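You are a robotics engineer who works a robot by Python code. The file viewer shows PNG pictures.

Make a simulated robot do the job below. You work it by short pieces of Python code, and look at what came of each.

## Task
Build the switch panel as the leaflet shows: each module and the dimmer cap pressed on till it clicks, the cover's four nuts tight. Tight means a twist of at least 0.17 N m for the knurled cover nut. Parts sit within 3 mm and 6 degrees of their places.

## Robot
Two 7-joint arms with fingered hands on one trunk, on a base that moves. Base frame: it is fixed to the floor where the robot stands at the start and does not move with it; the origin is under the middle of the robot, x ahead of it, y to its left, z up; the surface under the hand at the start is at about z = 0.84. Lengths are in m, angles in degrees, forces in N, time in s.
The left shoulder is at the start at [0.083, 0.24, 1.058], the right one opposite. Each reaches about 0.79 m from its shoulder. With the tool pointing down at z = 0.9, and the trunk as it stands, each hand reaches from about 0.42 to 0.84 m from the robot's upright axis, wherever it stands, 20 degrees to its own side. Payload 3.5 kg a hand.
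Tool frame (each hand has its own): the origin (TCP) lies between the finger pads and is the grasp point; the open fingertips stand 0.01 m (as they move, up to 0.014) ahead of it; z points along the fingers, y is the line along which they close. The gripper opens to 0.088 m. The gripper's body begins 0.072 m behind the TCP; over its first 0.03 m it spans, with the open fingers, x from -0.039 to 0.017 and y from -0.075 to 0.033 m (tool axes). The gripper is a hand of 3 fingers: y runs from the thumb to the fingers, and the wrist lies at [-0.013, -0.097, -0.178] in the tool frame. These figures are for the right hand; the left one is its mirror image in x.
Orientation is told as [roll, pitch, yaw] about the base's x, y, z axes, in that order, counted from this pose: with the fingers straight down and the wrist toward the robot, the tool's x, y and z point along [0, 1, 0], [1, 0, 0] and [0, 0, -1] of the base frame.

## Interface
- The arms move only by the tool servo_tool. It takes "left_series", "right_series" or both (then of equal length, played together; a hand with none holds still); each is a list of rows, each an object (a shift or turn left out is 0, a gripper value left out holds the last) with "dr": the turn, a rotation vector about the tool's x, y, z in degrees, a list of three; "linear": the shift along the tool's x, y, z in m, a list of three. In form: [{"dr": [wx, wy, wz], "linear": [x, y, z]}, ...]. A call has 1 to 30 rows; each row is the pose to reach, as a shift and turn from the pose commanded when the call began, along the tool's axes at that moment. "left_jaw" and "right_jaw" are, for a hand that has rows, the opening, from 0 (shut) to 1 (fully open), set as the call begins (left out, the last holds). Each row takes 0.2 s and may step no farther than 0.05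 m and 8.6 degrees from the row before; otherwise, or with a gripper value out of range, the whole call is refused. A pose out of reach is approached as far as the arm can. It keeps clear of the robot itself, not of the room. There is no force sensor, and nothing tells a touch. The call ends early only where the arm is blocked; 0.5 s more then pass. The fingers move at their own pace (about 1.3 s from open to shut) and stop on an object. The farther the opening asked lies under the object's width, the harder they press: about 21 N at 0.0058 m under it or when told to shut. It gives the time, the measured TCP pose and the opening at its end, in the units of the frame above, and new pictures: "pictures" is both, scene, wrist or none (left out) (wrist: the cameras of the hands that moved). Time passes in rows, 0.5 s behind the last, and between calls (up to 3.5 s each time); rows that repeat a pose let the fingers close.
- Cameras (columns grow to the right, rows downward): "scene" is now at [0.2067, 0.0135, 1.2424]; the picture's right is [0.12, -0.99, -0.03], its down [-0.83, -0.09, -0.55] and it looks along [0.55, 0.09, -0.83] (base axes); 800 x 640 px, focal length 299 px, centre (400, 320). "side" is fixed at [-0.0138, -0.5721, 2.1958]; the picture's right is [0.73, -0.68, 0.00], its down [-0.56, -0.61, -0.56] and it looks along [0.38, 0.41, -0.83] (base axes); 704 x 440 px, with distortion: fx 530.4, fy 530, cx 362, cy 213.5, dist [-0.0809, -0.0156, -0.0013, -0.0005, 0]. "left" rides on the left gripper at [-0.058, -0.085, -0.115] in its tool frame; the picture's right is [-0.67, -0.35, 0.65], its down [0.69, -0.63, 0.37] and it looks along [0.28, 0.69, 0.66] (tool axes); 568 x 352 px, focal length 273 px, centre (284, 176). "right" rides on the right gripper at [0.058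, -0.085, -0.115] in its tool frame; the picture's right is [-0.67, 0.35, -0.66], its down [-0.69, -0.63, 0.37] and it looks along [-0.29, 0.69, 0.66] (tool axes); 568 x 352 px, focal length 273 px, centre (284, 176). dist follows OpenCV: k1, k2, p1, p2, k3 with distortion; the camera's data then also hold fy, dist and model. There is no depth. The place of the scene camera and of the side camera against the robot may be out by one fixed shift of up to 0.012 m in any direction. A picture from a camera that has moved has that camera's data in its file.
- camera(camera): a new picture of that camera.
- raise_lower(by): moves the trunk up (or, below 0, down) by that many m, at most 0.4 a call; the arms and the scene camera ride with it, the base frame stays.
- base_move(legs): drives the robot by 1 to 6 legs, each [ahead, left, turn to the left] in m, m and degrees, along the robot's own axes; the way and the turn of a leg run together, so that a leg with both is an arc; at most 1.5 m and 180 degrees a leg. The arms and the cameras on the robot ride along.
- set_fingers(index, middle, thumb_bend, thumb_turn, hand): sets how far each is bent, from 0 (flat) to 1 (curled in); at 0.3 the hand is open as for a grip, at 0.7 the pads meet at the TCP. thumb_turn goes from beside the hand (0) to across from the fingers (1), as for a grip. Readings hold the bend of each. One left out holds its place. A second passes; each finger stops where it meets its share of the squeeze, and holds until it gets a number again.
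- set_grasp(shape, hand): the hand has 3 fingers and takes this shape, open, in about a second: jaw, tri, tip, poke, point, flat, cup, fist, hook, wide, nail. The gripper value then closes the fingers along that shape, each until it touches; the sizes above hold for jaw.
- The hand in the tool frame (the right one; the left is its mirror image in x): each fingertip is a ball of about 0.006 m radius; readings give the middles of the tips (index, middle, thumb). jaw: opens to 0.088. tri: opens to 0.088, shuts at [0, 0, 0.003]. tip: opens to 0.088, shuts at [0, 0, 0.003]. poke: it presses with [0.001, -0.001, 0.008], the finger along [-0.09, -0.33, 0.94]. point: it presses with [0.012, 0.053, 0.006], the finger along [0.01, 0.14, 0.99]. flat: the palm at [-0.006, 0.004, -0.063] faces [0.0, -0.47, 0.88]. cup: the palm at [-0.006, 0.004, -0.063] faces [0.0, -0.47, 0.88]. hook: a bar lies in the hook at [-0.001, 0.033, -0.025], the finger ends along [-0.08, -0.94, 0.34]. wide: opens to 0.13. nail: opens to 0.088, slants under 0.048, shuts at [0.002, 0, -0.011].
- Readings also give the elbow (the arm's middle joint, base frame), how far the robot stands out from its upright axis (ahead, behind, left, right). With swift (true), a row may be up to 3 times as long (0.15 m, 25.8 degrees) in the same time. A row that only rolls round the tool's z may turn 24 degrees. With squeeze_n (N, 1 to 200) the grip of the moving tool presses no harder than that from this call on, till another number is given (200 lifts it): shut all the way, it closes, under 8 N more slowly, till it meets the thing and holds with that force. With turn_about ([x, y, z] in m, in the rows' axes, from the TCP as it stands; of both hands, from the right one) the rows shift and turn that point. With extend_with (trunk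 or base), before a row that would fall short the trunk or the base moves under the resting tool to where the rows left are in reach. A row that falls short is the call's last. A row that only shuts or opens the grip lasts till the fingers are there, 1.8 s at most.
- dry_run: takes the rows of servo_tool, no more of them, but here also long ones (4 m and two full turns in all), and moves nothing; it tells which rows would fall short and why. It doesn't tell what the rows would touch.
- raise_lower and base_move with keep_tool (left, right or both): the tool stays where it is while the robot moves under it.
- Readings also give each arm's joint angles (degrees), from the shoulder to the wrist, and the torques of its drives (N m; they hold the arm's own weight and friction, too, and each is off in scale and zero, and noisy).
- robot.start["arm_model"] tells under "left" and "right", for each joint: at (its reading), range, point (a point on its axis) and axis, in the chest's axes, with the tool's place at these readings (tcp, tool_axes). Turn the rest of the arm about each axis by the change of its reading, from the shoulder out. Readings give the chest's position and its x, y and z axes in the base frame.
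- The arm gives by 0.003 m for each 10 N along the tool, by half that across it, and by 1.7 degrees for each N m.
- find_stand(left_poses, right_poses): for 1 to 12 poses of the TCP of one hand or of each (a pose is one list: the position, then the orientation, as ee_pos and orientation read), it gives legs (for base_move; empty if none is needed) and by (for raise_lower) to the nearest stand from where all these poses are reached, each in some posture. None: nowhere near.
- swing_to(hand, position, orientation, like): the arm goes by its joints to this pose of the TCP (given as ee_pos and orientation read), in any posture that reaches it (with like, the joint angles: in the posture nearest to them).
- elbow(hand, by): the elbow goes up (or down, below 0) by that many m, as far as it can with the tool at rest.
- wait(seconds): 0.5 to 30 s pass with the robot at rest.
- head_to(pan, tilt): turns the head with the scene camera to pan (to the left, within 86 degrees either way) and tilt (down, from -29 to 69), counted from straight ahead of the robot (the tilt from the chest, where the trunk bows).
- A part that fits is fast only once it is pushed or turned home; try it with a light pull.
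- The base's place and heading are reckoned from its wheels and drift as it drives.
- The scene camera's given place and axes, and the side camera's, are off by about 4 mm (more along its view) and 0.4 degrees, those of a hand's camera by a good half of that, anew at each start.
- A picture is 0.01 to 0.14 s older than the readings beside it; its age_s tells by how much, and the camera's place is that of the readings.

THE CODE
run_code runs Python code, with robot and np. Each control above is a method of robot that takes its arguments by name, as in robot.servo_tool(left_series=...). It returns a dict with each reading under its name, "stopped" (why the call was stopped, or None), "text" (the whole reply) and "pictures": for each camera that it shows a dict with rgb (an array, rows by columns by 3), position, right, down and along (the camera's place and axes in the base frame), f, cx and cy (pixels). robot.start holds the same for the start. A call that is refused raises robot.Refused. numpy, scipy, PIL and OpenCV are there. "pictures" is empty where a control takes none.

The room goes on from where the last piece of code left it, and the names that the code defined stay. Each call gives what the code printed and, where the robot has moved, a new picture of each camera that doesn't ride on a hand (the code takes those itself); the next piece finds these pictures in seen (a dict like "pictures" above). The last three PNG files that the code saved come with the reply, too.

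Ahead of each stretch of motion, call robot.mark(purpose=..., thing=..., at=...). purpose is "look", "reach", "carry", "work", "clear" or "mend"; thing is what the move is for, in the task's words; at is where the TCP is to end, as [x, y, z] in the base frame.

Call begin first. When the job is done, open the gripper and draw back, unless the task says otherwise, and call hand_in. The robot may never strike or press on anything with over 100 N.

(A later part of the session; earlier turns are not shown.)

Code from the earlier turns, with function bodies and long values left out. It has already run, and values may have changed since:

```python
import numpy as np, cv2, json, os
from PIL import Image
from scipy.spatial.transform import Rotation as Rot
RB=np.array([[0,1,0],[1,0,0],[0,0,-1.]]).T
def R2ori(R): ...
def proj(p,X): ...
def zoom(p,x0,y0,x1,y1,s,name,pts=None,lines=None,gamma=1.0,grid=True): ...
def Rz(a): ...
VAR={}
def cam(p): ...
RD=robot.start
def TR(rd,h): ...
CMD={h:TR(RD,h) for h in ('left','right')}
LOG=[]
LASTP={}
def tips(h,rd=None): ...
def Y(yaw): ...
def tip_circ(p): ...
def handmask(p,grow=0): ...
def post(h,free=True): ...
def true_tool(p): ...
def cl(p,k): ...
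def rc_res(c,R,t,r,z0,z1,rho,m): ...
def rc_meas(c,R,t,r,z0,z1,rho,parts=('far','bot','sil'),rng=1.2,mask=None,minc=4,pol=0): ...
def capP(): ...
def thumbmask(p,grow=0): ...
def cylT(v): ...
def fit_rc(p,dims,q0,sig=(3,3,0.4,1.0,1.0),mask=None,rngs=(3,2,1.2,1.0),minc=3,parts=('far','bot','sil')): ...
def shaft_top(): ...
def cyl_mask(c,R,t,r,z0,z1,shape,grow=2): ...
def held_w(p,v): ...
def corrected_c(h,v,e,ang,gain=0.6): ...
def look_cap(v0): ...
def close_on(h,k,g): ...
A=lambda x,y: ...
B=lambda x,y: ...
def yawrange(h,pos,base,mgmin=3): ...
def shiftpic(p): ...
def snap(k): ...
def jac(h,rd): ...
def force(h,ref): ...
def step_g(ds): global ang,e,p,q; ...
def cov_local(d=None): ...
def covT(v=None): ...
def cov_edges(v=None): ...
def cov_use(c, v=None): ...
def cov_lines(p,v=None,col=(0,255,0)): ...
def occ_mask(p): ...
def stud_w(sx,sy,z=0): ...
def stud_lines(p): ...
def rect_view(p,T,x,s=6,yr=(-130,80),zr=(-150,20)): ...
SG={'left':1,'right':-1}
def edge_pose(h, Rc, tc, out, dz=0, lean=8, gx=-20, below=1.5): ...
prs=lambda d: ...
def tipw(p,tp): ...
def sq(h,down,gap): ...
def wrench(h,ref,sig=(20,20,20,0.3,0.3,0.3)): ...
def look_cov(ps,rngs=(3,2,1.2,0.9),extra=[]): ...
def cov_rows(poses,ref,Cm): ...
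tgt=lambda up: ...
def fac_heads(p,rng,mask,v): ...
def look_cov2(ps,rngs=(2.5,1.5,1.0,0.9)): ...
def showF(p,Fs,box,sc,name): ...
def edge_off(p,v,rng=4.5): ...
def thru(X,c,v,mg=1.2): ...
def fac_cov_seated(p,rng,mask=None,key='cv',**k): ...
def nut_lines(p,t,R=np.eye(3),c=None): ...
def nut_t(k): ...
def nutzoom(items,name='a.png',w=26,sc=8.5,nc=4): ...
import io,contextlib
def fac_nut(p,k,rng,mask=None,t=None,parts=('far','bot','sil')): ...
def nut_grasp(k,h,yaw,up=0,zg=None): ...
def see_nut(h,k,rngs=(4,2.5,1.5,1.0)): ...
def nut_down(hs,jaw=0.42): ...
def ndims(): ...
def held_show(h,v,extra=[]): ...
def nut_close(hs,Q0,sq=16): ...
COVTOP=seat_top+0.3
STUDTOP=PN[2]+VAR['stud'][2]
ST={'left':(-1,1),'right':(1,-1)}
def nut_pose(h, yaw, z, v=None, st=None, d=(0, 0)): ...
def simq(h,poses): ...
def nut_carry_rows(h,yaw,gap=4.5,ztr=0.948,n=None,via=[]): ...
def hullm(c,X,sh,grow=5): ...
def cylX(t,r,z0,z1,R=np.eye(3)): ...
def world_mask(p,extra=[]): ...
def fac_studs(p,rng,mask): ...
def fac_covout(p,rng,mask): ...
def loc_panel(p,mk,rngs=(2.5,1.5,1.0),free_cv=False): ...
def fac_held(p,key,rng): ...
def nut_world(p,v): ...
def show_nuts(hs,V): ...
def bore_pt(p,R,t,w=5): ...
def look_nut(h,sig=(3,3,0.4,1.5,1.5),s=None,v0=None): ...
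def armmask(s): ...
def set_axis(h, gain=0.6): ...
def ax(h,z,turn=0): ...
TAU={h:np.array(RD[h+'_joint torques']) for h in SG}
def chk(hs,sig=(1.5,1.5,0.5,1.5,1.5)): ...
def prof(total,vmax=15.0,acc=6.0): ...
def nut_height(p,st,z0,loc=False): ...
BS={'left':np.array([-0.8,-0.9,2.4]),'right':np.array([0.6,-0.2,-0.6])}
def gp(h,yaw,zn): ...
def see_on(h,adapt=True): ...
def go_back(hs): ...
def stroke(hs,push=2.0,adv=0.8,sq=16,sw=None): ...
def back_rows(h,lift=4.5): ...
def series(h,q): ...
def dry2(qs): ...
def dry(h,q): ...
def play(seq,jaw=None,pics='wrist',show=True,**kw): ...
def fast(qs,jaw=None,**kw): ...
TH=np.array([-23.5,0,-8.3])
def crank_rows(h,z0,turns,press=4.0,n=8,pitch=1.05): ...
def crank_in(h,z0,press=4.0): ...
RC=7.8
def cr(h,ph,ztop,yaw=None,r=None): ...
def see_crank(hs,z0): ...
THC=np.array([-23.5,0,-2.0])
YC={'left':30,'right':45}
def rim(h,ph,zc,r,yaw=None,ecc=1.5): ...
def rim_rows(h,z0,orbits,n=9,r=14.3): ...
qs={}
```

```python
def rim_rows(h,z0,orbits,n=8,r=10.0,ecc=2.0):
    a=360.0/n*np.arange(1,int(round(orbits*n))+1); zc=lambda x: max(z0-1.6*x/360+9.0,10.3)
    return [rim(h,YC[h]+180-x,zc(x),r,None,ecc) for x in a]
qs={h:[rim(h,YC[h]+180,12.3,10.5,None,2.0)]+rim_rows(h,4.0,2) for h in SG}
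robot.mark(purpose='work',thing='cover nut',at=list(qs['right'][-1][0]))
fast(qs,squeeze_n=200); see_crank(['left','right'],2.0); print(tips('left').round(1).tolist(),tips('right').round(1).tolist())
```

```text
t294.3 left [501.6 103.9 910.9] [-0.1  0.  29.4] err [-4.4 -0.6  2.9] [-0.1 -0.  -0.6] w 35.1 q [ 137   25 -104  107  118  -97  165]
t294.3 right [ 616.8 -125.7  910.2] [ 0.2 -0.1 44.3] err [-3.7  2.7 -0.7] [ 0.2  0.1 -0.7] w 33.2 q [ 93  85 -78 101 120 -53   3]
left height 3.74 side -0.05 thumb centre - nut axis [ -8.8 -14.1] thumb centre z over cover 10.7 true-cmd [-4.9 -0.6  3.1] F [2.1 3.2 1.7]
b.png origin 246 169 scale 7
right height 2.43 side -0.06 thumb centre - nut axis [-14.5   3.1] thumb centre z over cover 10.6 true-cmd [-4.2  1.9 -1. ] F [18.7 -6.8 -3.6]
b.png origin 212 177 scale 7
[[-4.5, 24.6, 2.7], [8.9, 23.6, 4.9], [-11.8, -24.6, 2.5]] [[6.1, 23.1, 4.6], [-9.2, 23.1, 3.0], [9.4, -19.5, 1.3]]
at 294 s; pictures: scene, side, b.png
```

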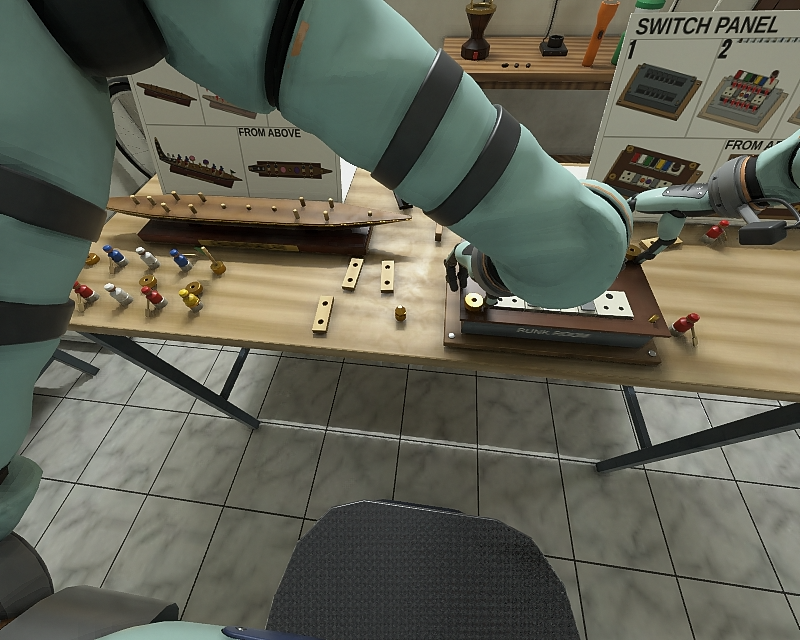

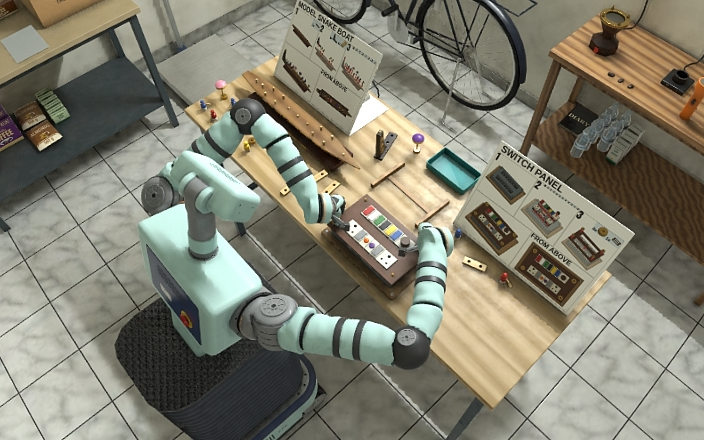

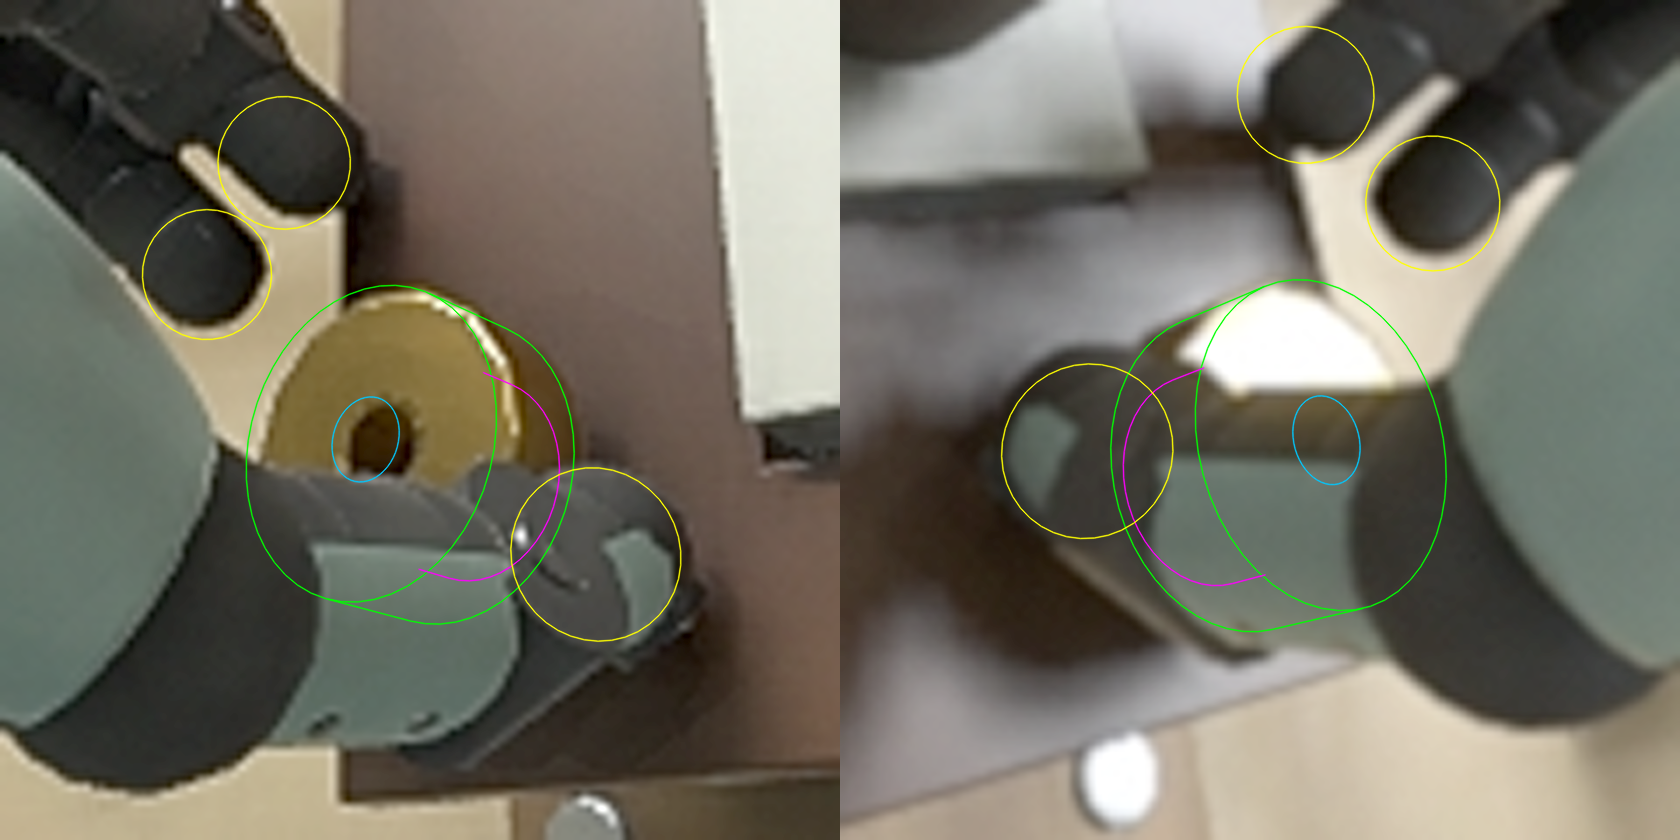

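```python
ZN={'left':3.7,'right':3.0}; Y0={'left':38,'right':105}; SW={'left':193,'right':193}
qs={'left':[rim('left',225,13,17,None,0),gp('left',33,ZN['left']+1),gp('left',38,ZN['left'])],
    'right':[rim('right',185,12.5,17,None,0),rim('right',200,14,23,50,0),gp('right',57,ZN['right']+3)]+[gp('right',y,ZN['right']+l) for y,l in[(65,3),(73,3),(81,3),(89,2.5),(97,1.5),(105,0)]]}
robot.mark(purpose='work',thing='cover nut',at=list(qs['right'][-1][0]))
fast(qs); o={h:see_on(h) for h in SG}; Image.fromarray(np.hstack([o[h][2] for h in SG])).save('b.png')
for h in SG: TAU[h]=np.array(RD[h+'_joint torques']); print(tips(h).round(1).tolist())
print(dry2({h:[gp(h,Y0[h]-a,ZN[h]) for a in prof(SW[h],18)] for h in SG}).split('\n')[0])
```

```text
t296.8 left [495.4  93.7 914.8] [ 0.1  0.  37.7] err [ 0.1 -1.1  3. ] [ 0.1  0.1 -0.3] w 33.9 q [ 142   20 -108  103  127  -96  170]
t296.8 right [ 608.6 -137.4  913.1] [ -0.3  -0.1 104.9] err [-0.3 -0.2 -0.9] [ 0.2 -0.3 -0.1] w 34.1 q [  88   70  -68   73  163 -103  -52]
left nut height 3.72 side 0.01 in hand [  1.5   1.3 -12.8] true-cmd [-1.1 -1.1  2.9]
b.png origin 238 170 scale 6
right nut height 3.69 side -0.26 in hand [  1.6  -0.3 -12. ] true-cmd [ 1.4 -0.9 -0.2]
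b.png origin 190 170 scale 6
[[-4.5, 24.6, 2.7], [8.9, 23.6, 4.9], [0.5, -24.8, 3.5]]
[[6.1, 23.1, 4.6], [-9.2, 23.1, 3.0], [0.3, -23.5, 2.9]]
every row is in reach
at 297 s; pictures: scene, side, b.png
```

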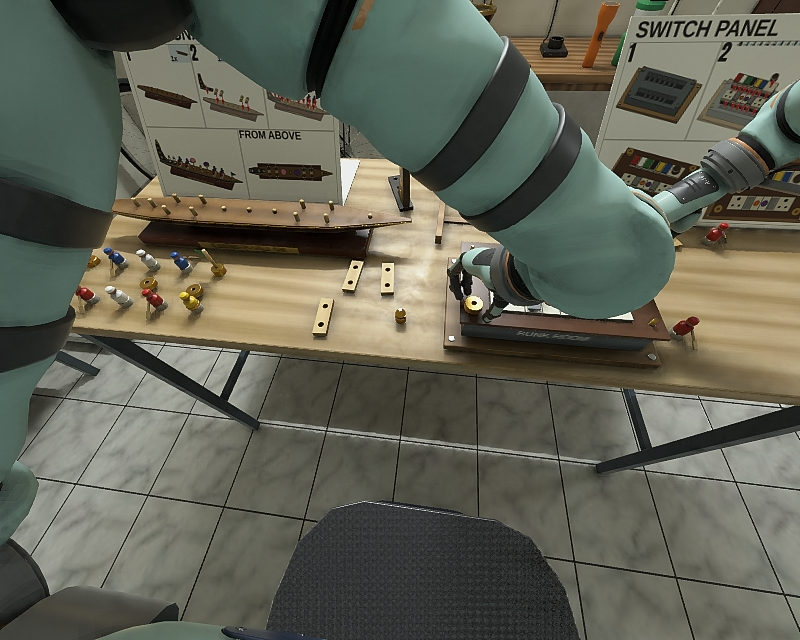

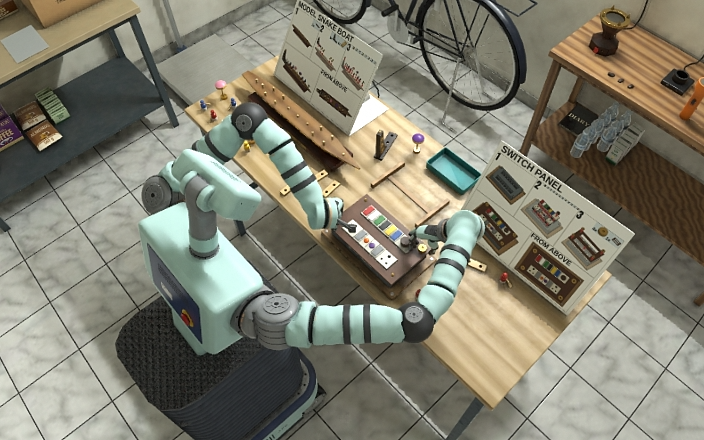

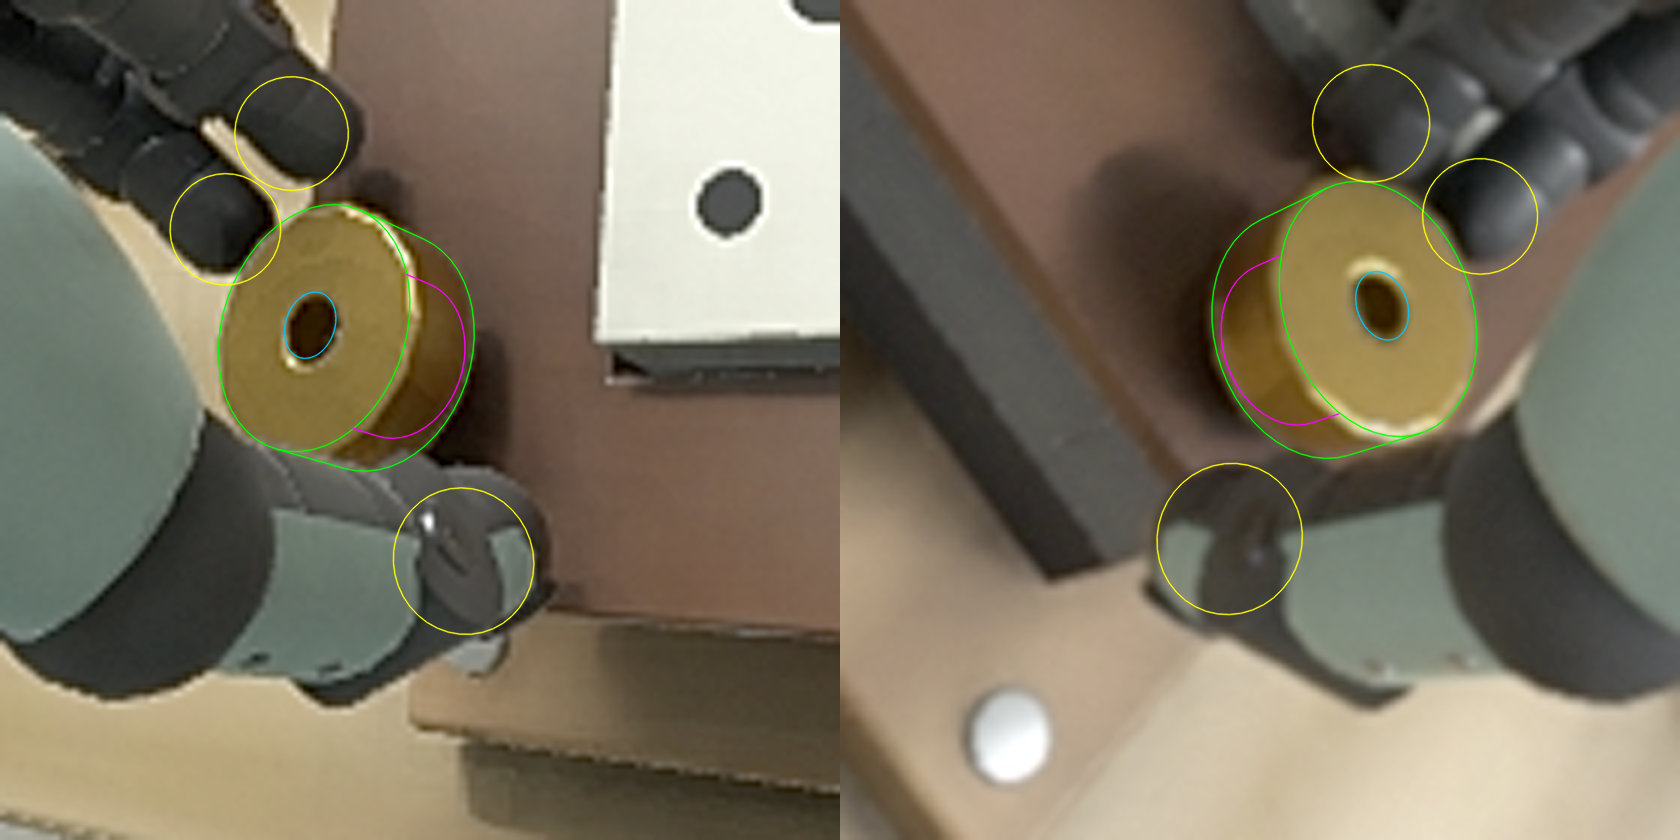

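```python
TLOG={h:[] for h in SG}; HIST={h:[3.7] for h in SG}
def stroke(hs,push=1.0,sq=16,vmax=18,look=False):
    qs={}
    for h in hs:
        th=prof(SW[h],vmax,7); z0=ZN[h]
        qs[h]=[CMD[h]]+[gp(h,Y0[h]-a,max(z0-0.55*a/180,0)-push*min(1,(i+1)/2)) for i,a in enumerate(th)]
    robot.mark(purpose='work',thing='cover nut',at=list(qs[hs[-1]][-1][0]))
    fast(qs,jaw={h:0.0 for h in hs},squeeze_n=sq,show=False)
    for h in hs:
        t=np.array(RD[h+'_joint torques']); TLOG[h].append((t,dict(LOG[-1]))); p_,R_=TR(RD,h); post(h,False)
        print('  ',h,'t',RD['t'],'tau',t,'tips',tips(h).round(0).tolist(),'err',((p_-CMD[h][0])*1000).round(1),np.degrees(Rot.from_matrix(R_@CMD[h][1].T).as_rotvec()).round(1))
def go_back(hs):
    robot.mark(purpose='work',thing='cover nut',at=list(gp(hs[-1],Y0[hs[-1]],ZN[hs[-1]])[0]))
    fast({h:back_rows(h) for h in hs},jaw={h:0.40 for h in hs},show=False); o={h:see_on(h) for h in hs}
    for h in hs: TAU[h]=np.array(RD[h+'_joint torques']); HIST[h].append(o[h][0]); BS[h]=0.7*BS[h]+0.3*o[h][1]
    Image.fromarray(np.hstack([o[h][2] for h in hs])).save('b.png'); return o
_zoom=zoom
def zoom(*a,**k):
    with contextlib.redirect_stdout(io.StringIO()): return _zoom(*a,**k)
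def cycle(hs,n=1,**kw):
    for i in range(n):
        for h in hs: ZN[h]=HIST[h][-1]
        stroke(hs,**kw)
        for h in hs: ZN[h]=max(HIST[h][-1]-0.55,0.3)
        o=go_back(hs)
        if any(HIST[h][-2]-HIST[h][-1]<0.2 for h in hs): print('little progress'); break
cycle(['left','right'],3); print(HIST)
```

```text
left t 301.8 tau [14.09  1.99  5.57 -1.94 -0.35  0.75 -0.2 ] tips [[-5.0, 15.0, 3.0], [8.0, 15.0, 3.0], [-1.0, -14.0, 2.0]] err [-2.4  1.3  3.2] [-0.3 -0.  -0.2]
   right t 301.8 tau [12.66  1.87  3.06 -3.69 -0.71 -0.53  0.19] tips [[4.0, 15.0, 3.0], [-10.0, 14.0, 3.0], [-1.0, -14.0, 2.0]] err [-0.9  1.   0.2] [-0.   0.1 -0.3]
left nut height 3.13 side 0.09 in hand [  1.8   0.9 -12.6] true-cmd [-1.6 -1.   2.6]
right nut height 2.89 side -0.25 in hand [  0.7  -0.  -12.2] true-cmd [ 1.4  0.1 -0.9]
   left t 310.9 tau [14.26  4.3   5.17 -2.14 -0.97  0.37 -0.16] tips [[-6.0, 14.0, 4.0], [9.0, 15.0, 4.0], [-1.0, -14.0, 2.0]] err [-2.7  0.6  3. ] [-0.4  0.1 -0.4]
   right t 310.9 tau [12.9   1.61  2.47 -2.1   0.32 -0.97  0.01] tips [[6.0, 15.0, 4.0], [-10.0, 14.0, 3.0], [0.0, -14.0, 3.0]] err [2.2 0.7 0.6] [ 0.1 -0.4 -0.3]
left nut height 2.51 side 0.17 in hand [  1.8   0.5 -12.7] true-cmd [-2.1 -0.7  2.7]
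right nut height 2.32 side -0.19 in hand [  0.8  -0.7 -12.9] true-cmd [ 1.  -0.2 -0.1]
   left t 319.5 tau [15.27  2.39  6.44 -1.61 -0.4   1.05 -0.38] tips [[-8.0, 10.0, 3.0], [10.0, 12.0, 2.0], [-5.0, -11.0, 1.0]] err [-2.3  0.4  3.1] [-0.1  0.   0.3]
   right t 319.5 tau [16.6  -1.39  7.94 -4.49 -1.02  1.58  0.39] tips [[5.0, 10.0, 3.0], [-9.0, 8.0, 2.0], [-10.0, -1.0, -3.0]] err [-3.3 -1.9 -0.6] [ 0.1 -0.2 -0.3]
left nut height 2.33 side 0.5 in hand [  1.2   1.3 -11.8] true-cmd [-1.5 -1.1  2.3]
right nut height 2.08 side -0.22 in hand [  0.2  -0.4 -12.8] true-cmd [1.1 0.4 0.2]
little progress
{'left': [3.7, np.float64(3.13), np.float64(2.51), np.float64(2.33)], 'right': [3.7, np.float64(2.89), np.float64(2.32), np.float64(2.08)]}
at 324 s; pictures: scene, side, b.png
```

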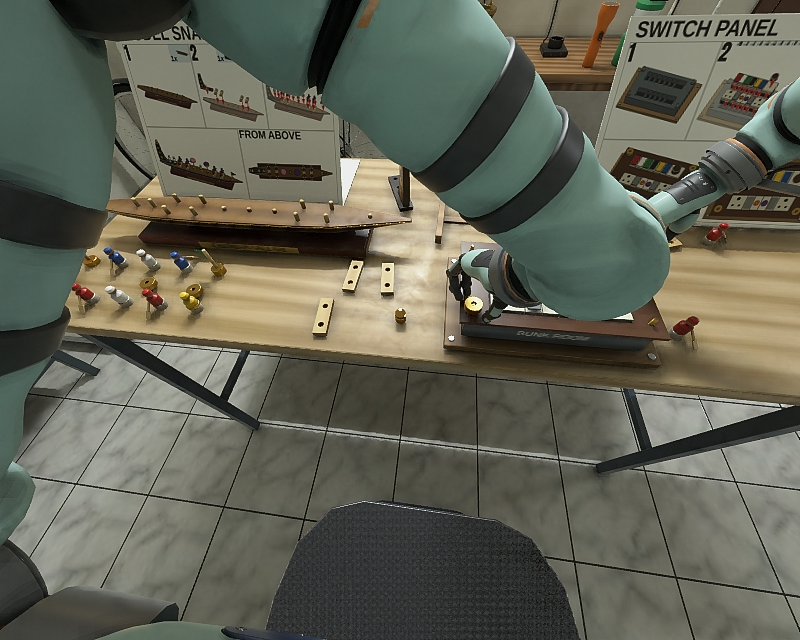

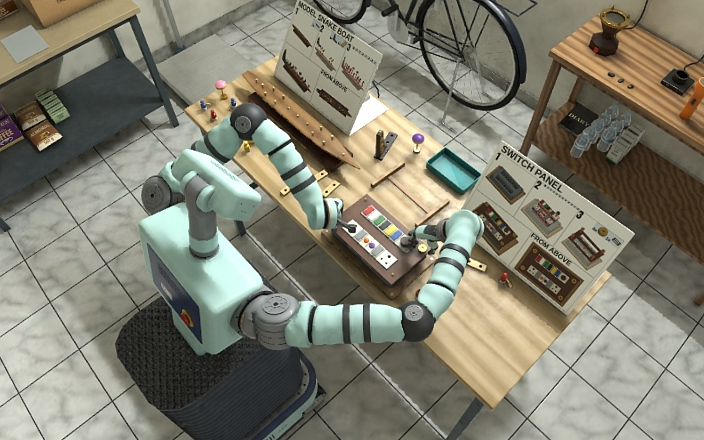

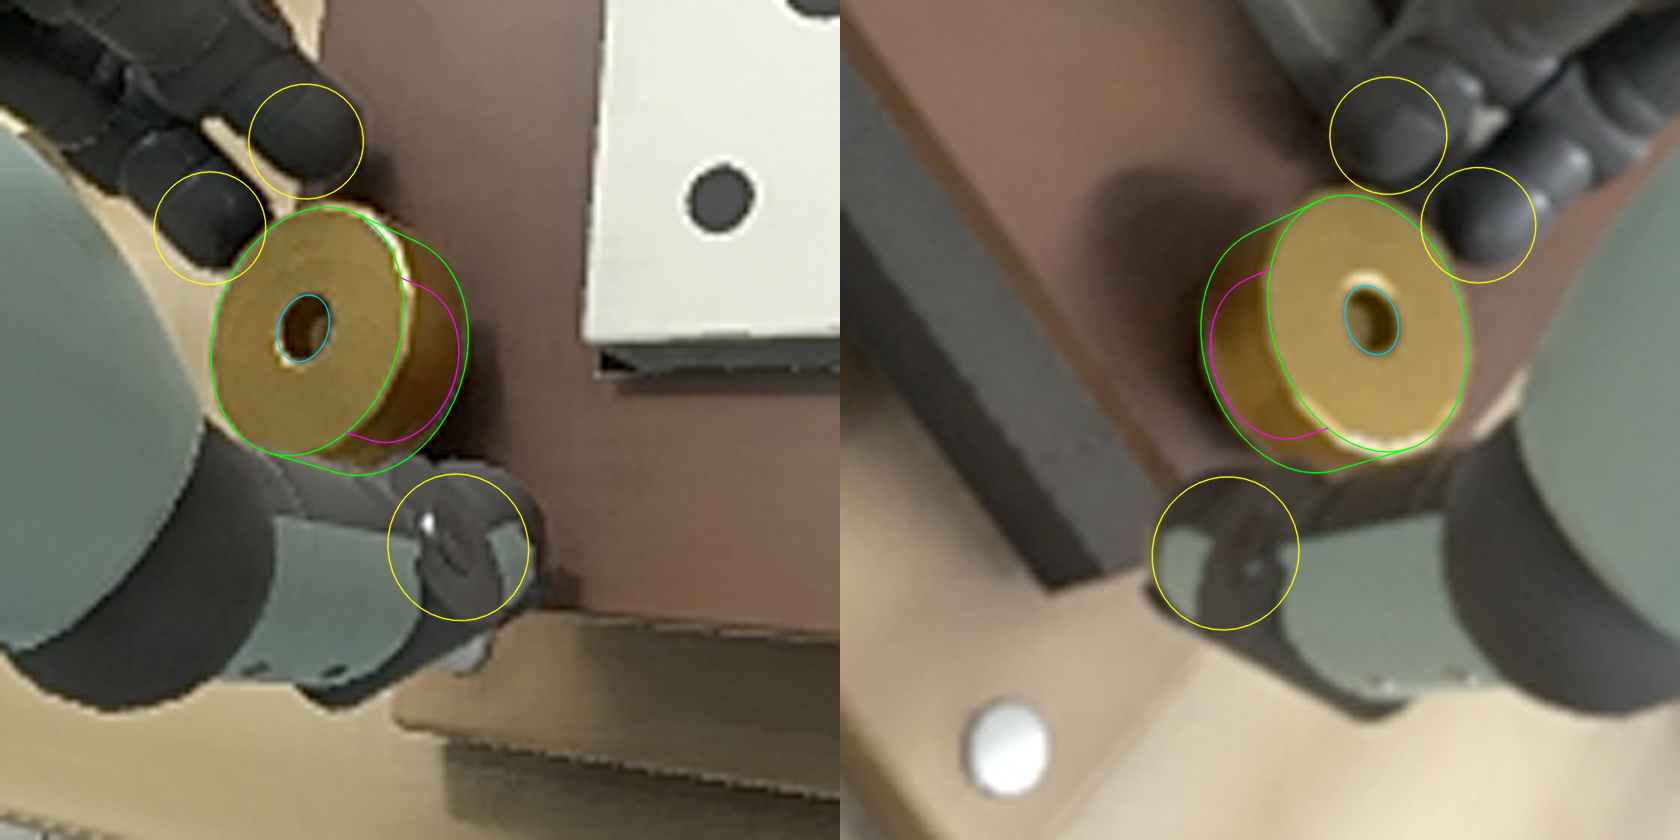

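```python
import inspect
s=snap('scene'); pl=snap('left'); pr=snap('right')
Image.fromarray(s['rgb']).resize((1200,960),Image.LANCZOS).save('a.png')
Image.fromarray(pl['rgb']).resize((1136,704),Image.LANCZOS).save('b.png')
Image.fromarray(pr['rgb']).resize((1136,704),Image.LANCZOS).save('c.png')
```

```text
at 324 s; pictures: a.png, b.png, c.png
```

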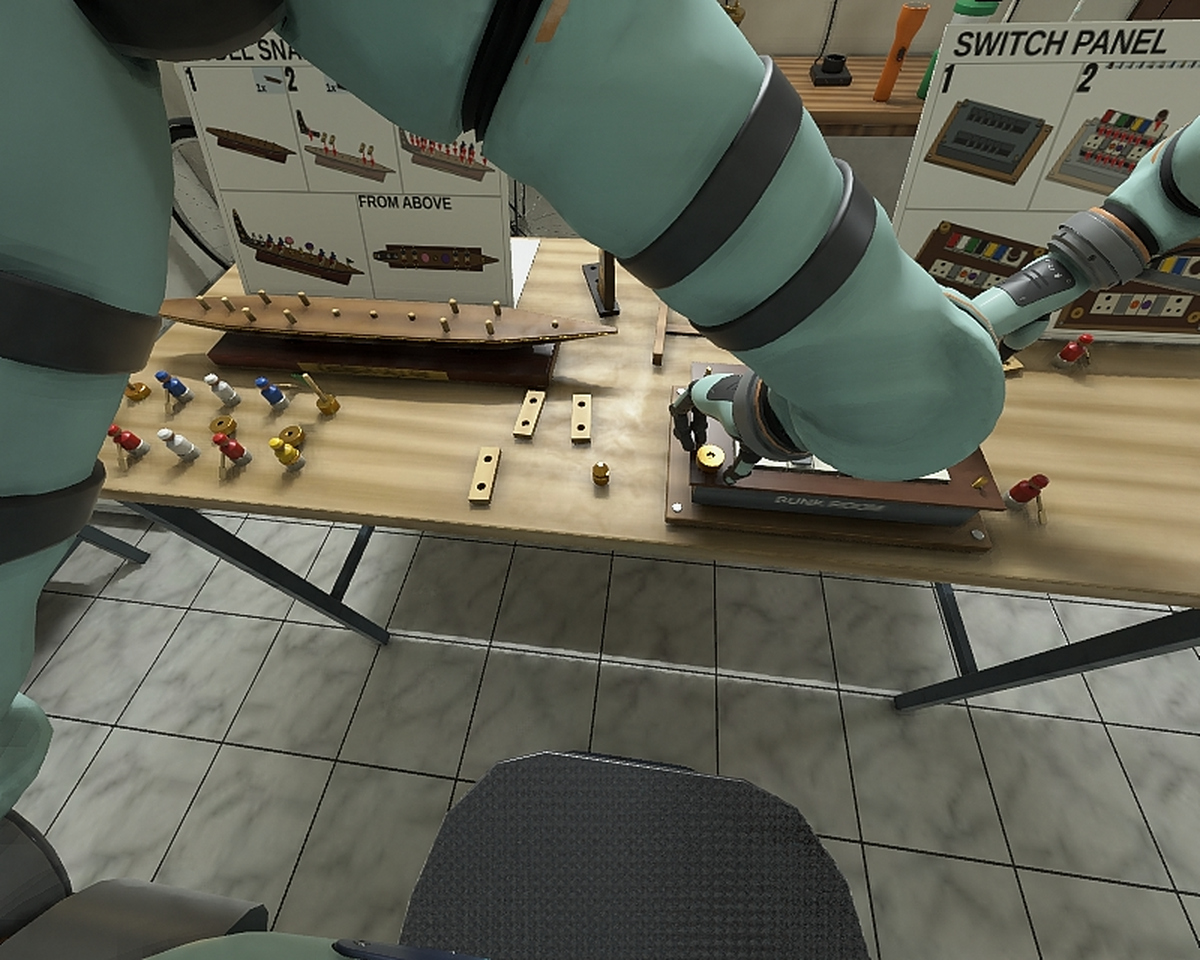

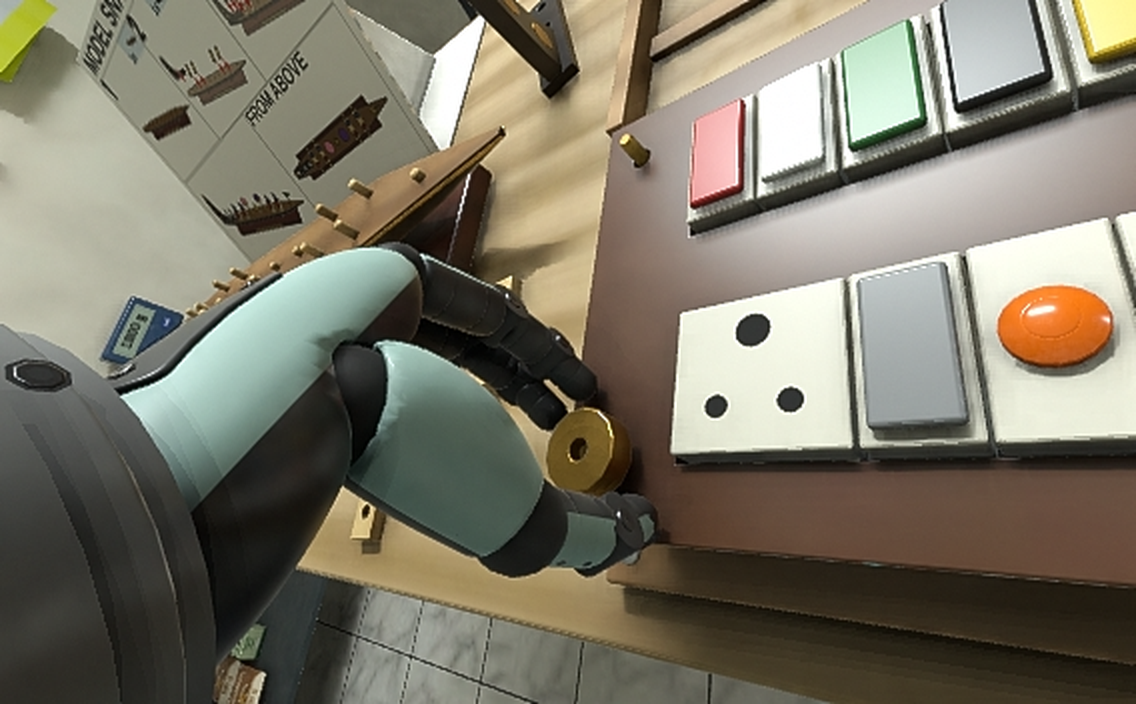

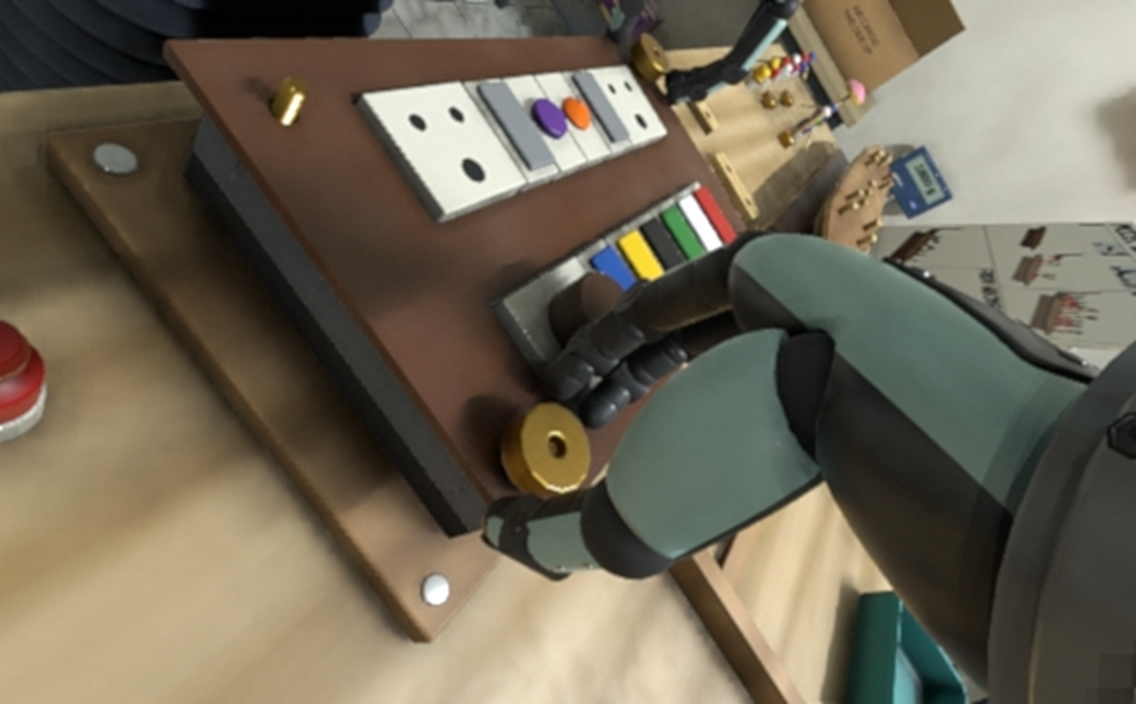

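```python
pr=LASTP['right']; pl=LASTP['left']
st=stud_w(-1,1); print(st,COVTOP,STUDTOP,ndims(),VAR['nutd'])
u=proj(cam(pr),np.r_[st[:2],COVTOP+8][None]/1000)[0]; print(u)
a=zoom(pr,u[0]-25,u[1]-25,u[0]+25,u[1]+25,14,'a.png',gamma=0.6)
b=zoom(pr,u[0]-25,u[1]-25,u[0]+25,u[1]+25,14,'a.png',gamma=0.6,lines=nut_lines(pr,np.r_[st[:2],COVTOP+2.3]))
Image.fromarray(np.hstack([a,b])).save('a.png')
u=proj(cam(s),np.r_[st[:2],COVTOP+8][None]/1000)[0]; print(u)
a=zoom(s,u[0]-25,u[1]-25,u[0]+25,u[1]+25,14,'b.png',gamma=0.6)
b=zoom(s,u[0]-25,u[1]-25,u[0]+25,u[1]+25,14,'b.png',gamma=0.6,lines=nut_lines(s,np.r_[st[:2],COVTOP+2.3]))
Image.fromarray(np.hstack([a,b])).save('b.png')
u=proj(cam(pl),np.r_[st[:2],COVTOP+8][None]/1000)[0]
a=zoom(pl,u[0]-35,u[1]-35,u[0]+35,u[1]+35,10,'c.png',gamma=0.6)
st2=stud_w(1,-1);u=proj(cam(pr),np.r_[st2[:2],COVTOP+8][None]/1000)[0]
b=zoom(pr,u[0]-35,u[1]-35,u[0]+35,u[1]+35,10,'c.png',gamma=0.6)
Image.fromarray(np.hstack([a,b])).save('c.png')
for h in SG:
    for t,l in TLOG[h]: print(h,t,np.round(np.array(l[h+'_fingertips'])*1000).tolist())
```

```text
[494.3467  95.5817 891.8764] 898.1233969459751 910.4764038202053 (np.float64(11.9), np.float64(4.0), np.float64(14.1), 0.6) [11.9  4.  14.1  8.   3.2]
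[320.7239  29.9522]
[473.2901 306.9279]
left [14.09  1.99  5.57 -1.94 -0.35  0.75 -0.2 ] [[-5.0, 15.0, 3.0], [8.0, 15.0, 3.0], [-1.0, -14.0, 2.0]]
left [14.26  4.3   5.17 -2.14 -0.97  0.37 -0.16] [[-6.0, 14.0, 4.0], [9.0, 15.0, 4.0], [-1.0, -14.0, 2.0]]
left [15.27  2.39  6.44 -1.61 -0.4   1.05 -0.38] [[-8.0, 10.0, 3.0], [10.0, 12.0, 2.0], [-5.0, -11.0, 1.0]]
right [12.66  1.87  3.06 -3.69 -0.71 -0.53  0.19] [[4.0, 15.0, 3.0], [-10.0, 14.0, 3.0], [-1.0, -14.0, 2.0]]
right [12.9   1.61  2.47 -2.1   0.32 -0.97  0.01] [[6.0, 15.0, 4.0], [-10.0, 14.0, 3.0], [0.0, -14.0, 3.0]]
right [16.6  -1.39  7.94 -4.49 -1.02  1.58  0.39] [[5.0, 10.0, 3.0], [-9.0, 8.0, 2.0], [-10.0, -1.0, -3.0]]
at 324 s; pictures: a.png, b.png, c.png
```

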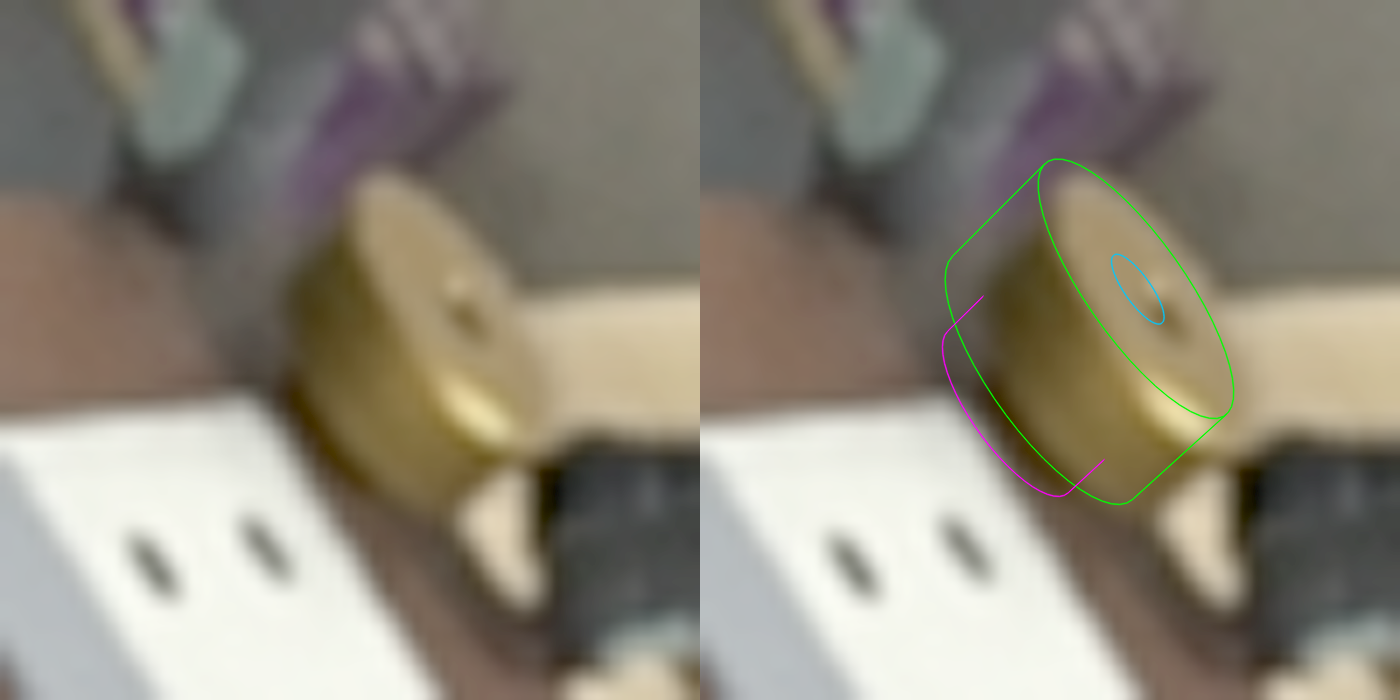

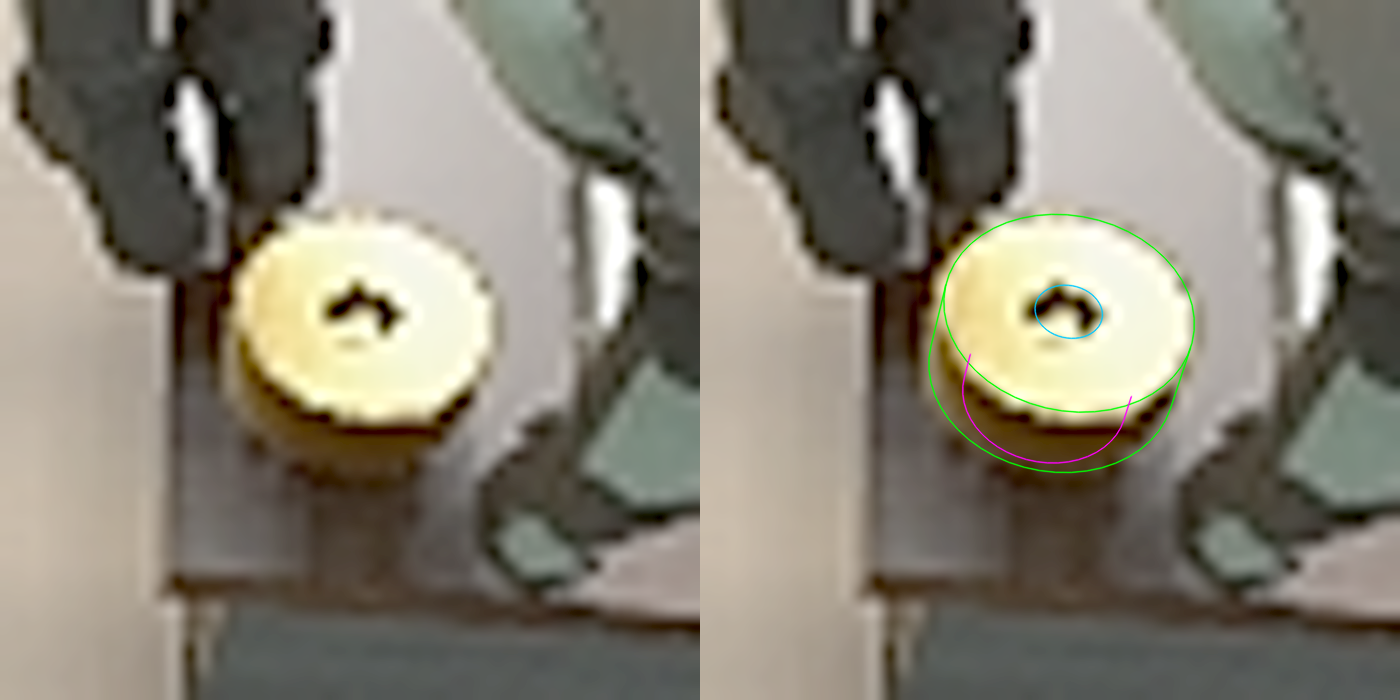

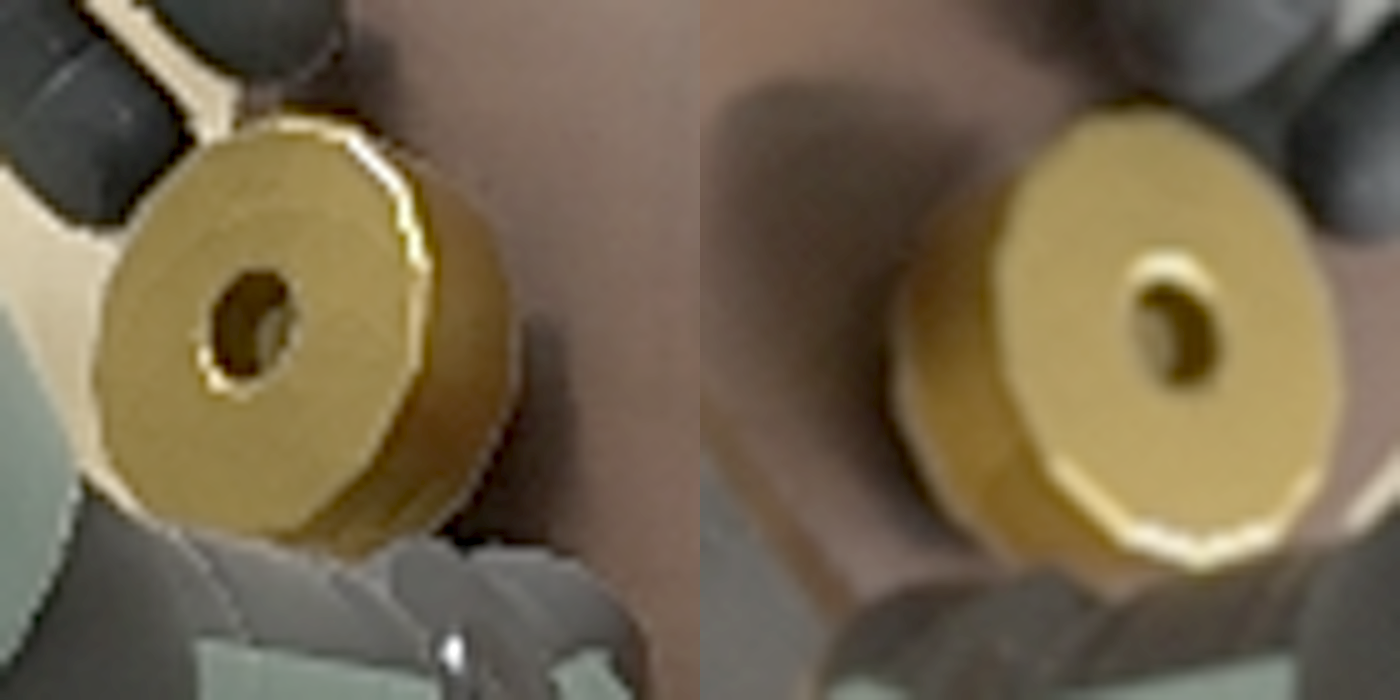

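```python
T=[]
for i in range(6):
    r=robot.camera(camera='left'); T.append((r.get('t'),r.get('left_joint torques'),r.get('right_joint torques')))
for x in T: print(x)
for h in SG:
    print(h, jac(h,RD).round(3))
```

```text
(None, None, None)
(None, None, None)
(None, None, None)
(None, None, None)
(None, None, None)
(None, None, None)
left [[ 0.076  0.235 -0.199 -0.282 -0.169 -0.088  0.026]
 [-0.116  0.146 -0.342  0.145  0.055 -0.127 -0.017]
 [ 0.361  0.233  0.139 -0.165 -0.066 -0.077  0.008]
 [-0.073 -0.635 -0.771  0.614  0.01  -0.86  -0.479]
 [-0.954 -0.179  0.204  0.489  0.78   0.411 -0.369]
 [-0.29   0.751 -0.603 -0.62   0.626  0.301  0.797]]
right [[ 0.165  0.011  0.123 -0.19  -0.068  0.092 -0.031]
 [ 0.145 -0.457  0.135  0.234  0.164  0.131  0.002]
 [ 0.449  0.141  0.324 -0.024  0.098  0.049  0.007]
 [ 0.07  -0.238  0.637 -0.022  0.921  0.577 -0.148]
 [-0.956 -0.292 -0.767  0.084  0.389 -0.105  0.584]
 [ 0.284 -0.926  0.079  0.996 -0.012 -0.81  -0.798]]
at 324 s; pictures: none, as the robot has not moved
```

```python
for h in SG:
    print(h); prev=None; rows=[]
    for i,l in enumerate(LOG):
        if h+'_joint torques' not in l: continue
        q=l[h+'_joint angles'][6]; o=l[h+'_orientation']; t=l[h+'_joint torques'][6]
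        if prev is not None and abs(o[0])<2 and abs(o[1])<2: rows.append((i,l['t'],q-prev,t,l[h+'_width']))
        prev=q
    rows=np.array(rows)
    for nm,m in (('up',rows[:,2]>3),('down',rows[:,2]<-3),('still',abs(rows[:,2])<0.3)): print(nm,m.sum(),rows[m,3].mean().round(3),rows[m,3].std().round(3))
    print(rows[-32:].round(3))
def facet(p,T,show=None):
    # rectify the nut's top face and take the 12th harmonic of its outline
    c=cam(p); th=np.radians(np.arange(0,360,2)); rr=np.arange(8.5,14.6,0.1)
    X=np.stack([np.cos(th)[:,None]*rr,np.sin(th)[:,None]*rr,0*th[:,None]*rr+13.6],-1)+T
    u=proj(c,X.reshape(-1,3)/1000).reshape(len(th),len(rr),2).astype(np.float32)
    pol=cv2.remap(np.ascontiguousarray(p['rgb']),u[...,0]-0.5,u[...,1]-0.5,cv2.INTER_CUBIC)
    g=np.linspace(-16,16,480); X=np.stack([-g[:,None]+0*g,-g[None]+0*g[:,None],np.zeros((480,480))+13.6],-1)+T
    u=proj(c,X.reshape(-1,3)/1000).reshape(480,480,2).astype(np.float32)
    return cv2.remap(np.ascontiguousarray(p['rgb']),u[...,0]-0.5,u[...,1]-0.5,cv2.INTER_CUBIC)
F0={h:facet(LASTP[h],np.r_[stud_w(*ST[h])[:2],COVTOP+HIST[h][-1]]) for h in SG}
Image.fromarray(np.hstack([F0['left'],F0['right']])).save('a.png')
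```

```text
left
up 15 0.089 0.031
down 12 0.005 0.179
still 75 0.111 0.031
[[  93.     225.4      0.4      0.17     0.033]
 [  94.     225.8      0.1      0.13     0.032]
 [  95.     226.4      0.       0.16     0.032]
 [  96.     227.7     -0.6      0.08     0.032]
 [  97.     229.       2.       0.12     0.032]
 [  98.     229.7     -0.1      0.08     0.033]
 [  99.     230.3     -0.3      0.11     0.033]
 [ 100.     231.4     -0.2     -0.05     0.034]
 [ 101.     232.2      0.6      0.18     0.032]
 [ 102.     233.       0.       0.17     0.032]
 [ 103.     235.      -0.3      0.1      0.032]
 [ 104.     236.9      0.5      0.13     0.033]
 [ 112.     257.3    -52.5      0.17     0.042]
 [ 113.     258.4      3.       0.12     0.036]
 [ 114.     260.       0.       0.11     0.017]
 [ 115.     263.5     76.4      0.08     0.016]
 [ 116.     264.8     -0.2      0.1      0.017]
 [ 117.     265.9      0.4      0.03     0.018]
 [ 118.     269.3   -214.      -0.09     0.018]
 [ 119.     272.6    213.1      0.14     0.035]
 [ 120.     277.    -214.5     -0.11     0.014]
 [ 121.     280.2    212.9      0.06     0.035]
 [ 122.     285.      -4.5      0.18     0.035]
 [ 123.     290.4      3.4      0.05     0.036]
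 [ 124.     294.3     -0.9      0.19     0.035]
 [ 125.     296.8      5.       0.13     0.034]
 [ 126.     301.8   -222.8     -0.2      0.017]
 [ 127.     306.8    221.2      0.1      0.035]
 [ 128.     310.9   -220.1     -0.16     0.016]
 [ 129.     315.4    219.3      0.05     0.035]
 [ 130.     319.5   -218.9     -0.38     0.015]
 [ 131.     323.9    220.8      0.07     0.036]]
right
up 18 0.049 0.13
down 20 0.084 0.027
still 62 0.07 0.055
[[  94.     225.8      0.1      0.1      0.041]
 [  95.     226.4      0.       0.06     0.041]
 [  96.     227.7      0.       0.08     0.041]
 [  97.     229.      -0.1      0.06     0.041]
 [  98.     229.7      0.       0.03     0.041]
 [  99.     230.3      0.       0.04     0.041]
 [ 100.     231.4     -0.2      0.04     0.041]
 [ 101.     232.2      0.2      0.1      0.041]
 [ 102.     233.       0.1      0.01     0.041]
 [ 103.     235.      -0.1      0.05     0.041]
 [ 104.     236.9      0.       0.11     0.041]
 [ 105.     242.1     34.8     -0.11     0.041]
 [ 112.     257.3    -88.       0.07     0.042]
 [ 113.     258.4     -1.9      0.12     0.037]
 [ 114.     260.       0.       0.07     0.018]
 [ 115.     263.5    -33.1      0.06     0.017]
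 [ 116.     264.8     -1.       0.08     0.017]
 [ 117.     265.9     -0.6      0.01     0.017]
 [ 118.     269.3    210.6     -0.07     0.017]
 [ 119.     272.6   -223.3      0.11     0.034]
 [ 120.     277.     224.       0.       0.015]
 [ 121.     280.2   -222.9      0.1      0.035]
 [ 122.     285.      33.5     -0.28     0.036]
 [ 123.     290.4     18.3      0.11     0.036]
 [ 124.     294.3      1.      -0.61     0.033]
 [ 125.     296.8    -54.8      0.1      0.034]
 [ 126.     301.8    224.9      0.19     0.016]
 [ 127.     306.8   -225.1      0.05     0.034]
 [ 128.     310.9    225.       0.01     0.014]
 [ 129.     315.4   -225.6      0.08     0.036]
 [ 130.     319.5    225.5      0.39     0.008]
 [ 131.     323.9   -225.9      0.1      0.036]]
at 324 s; pictures: a.png
```

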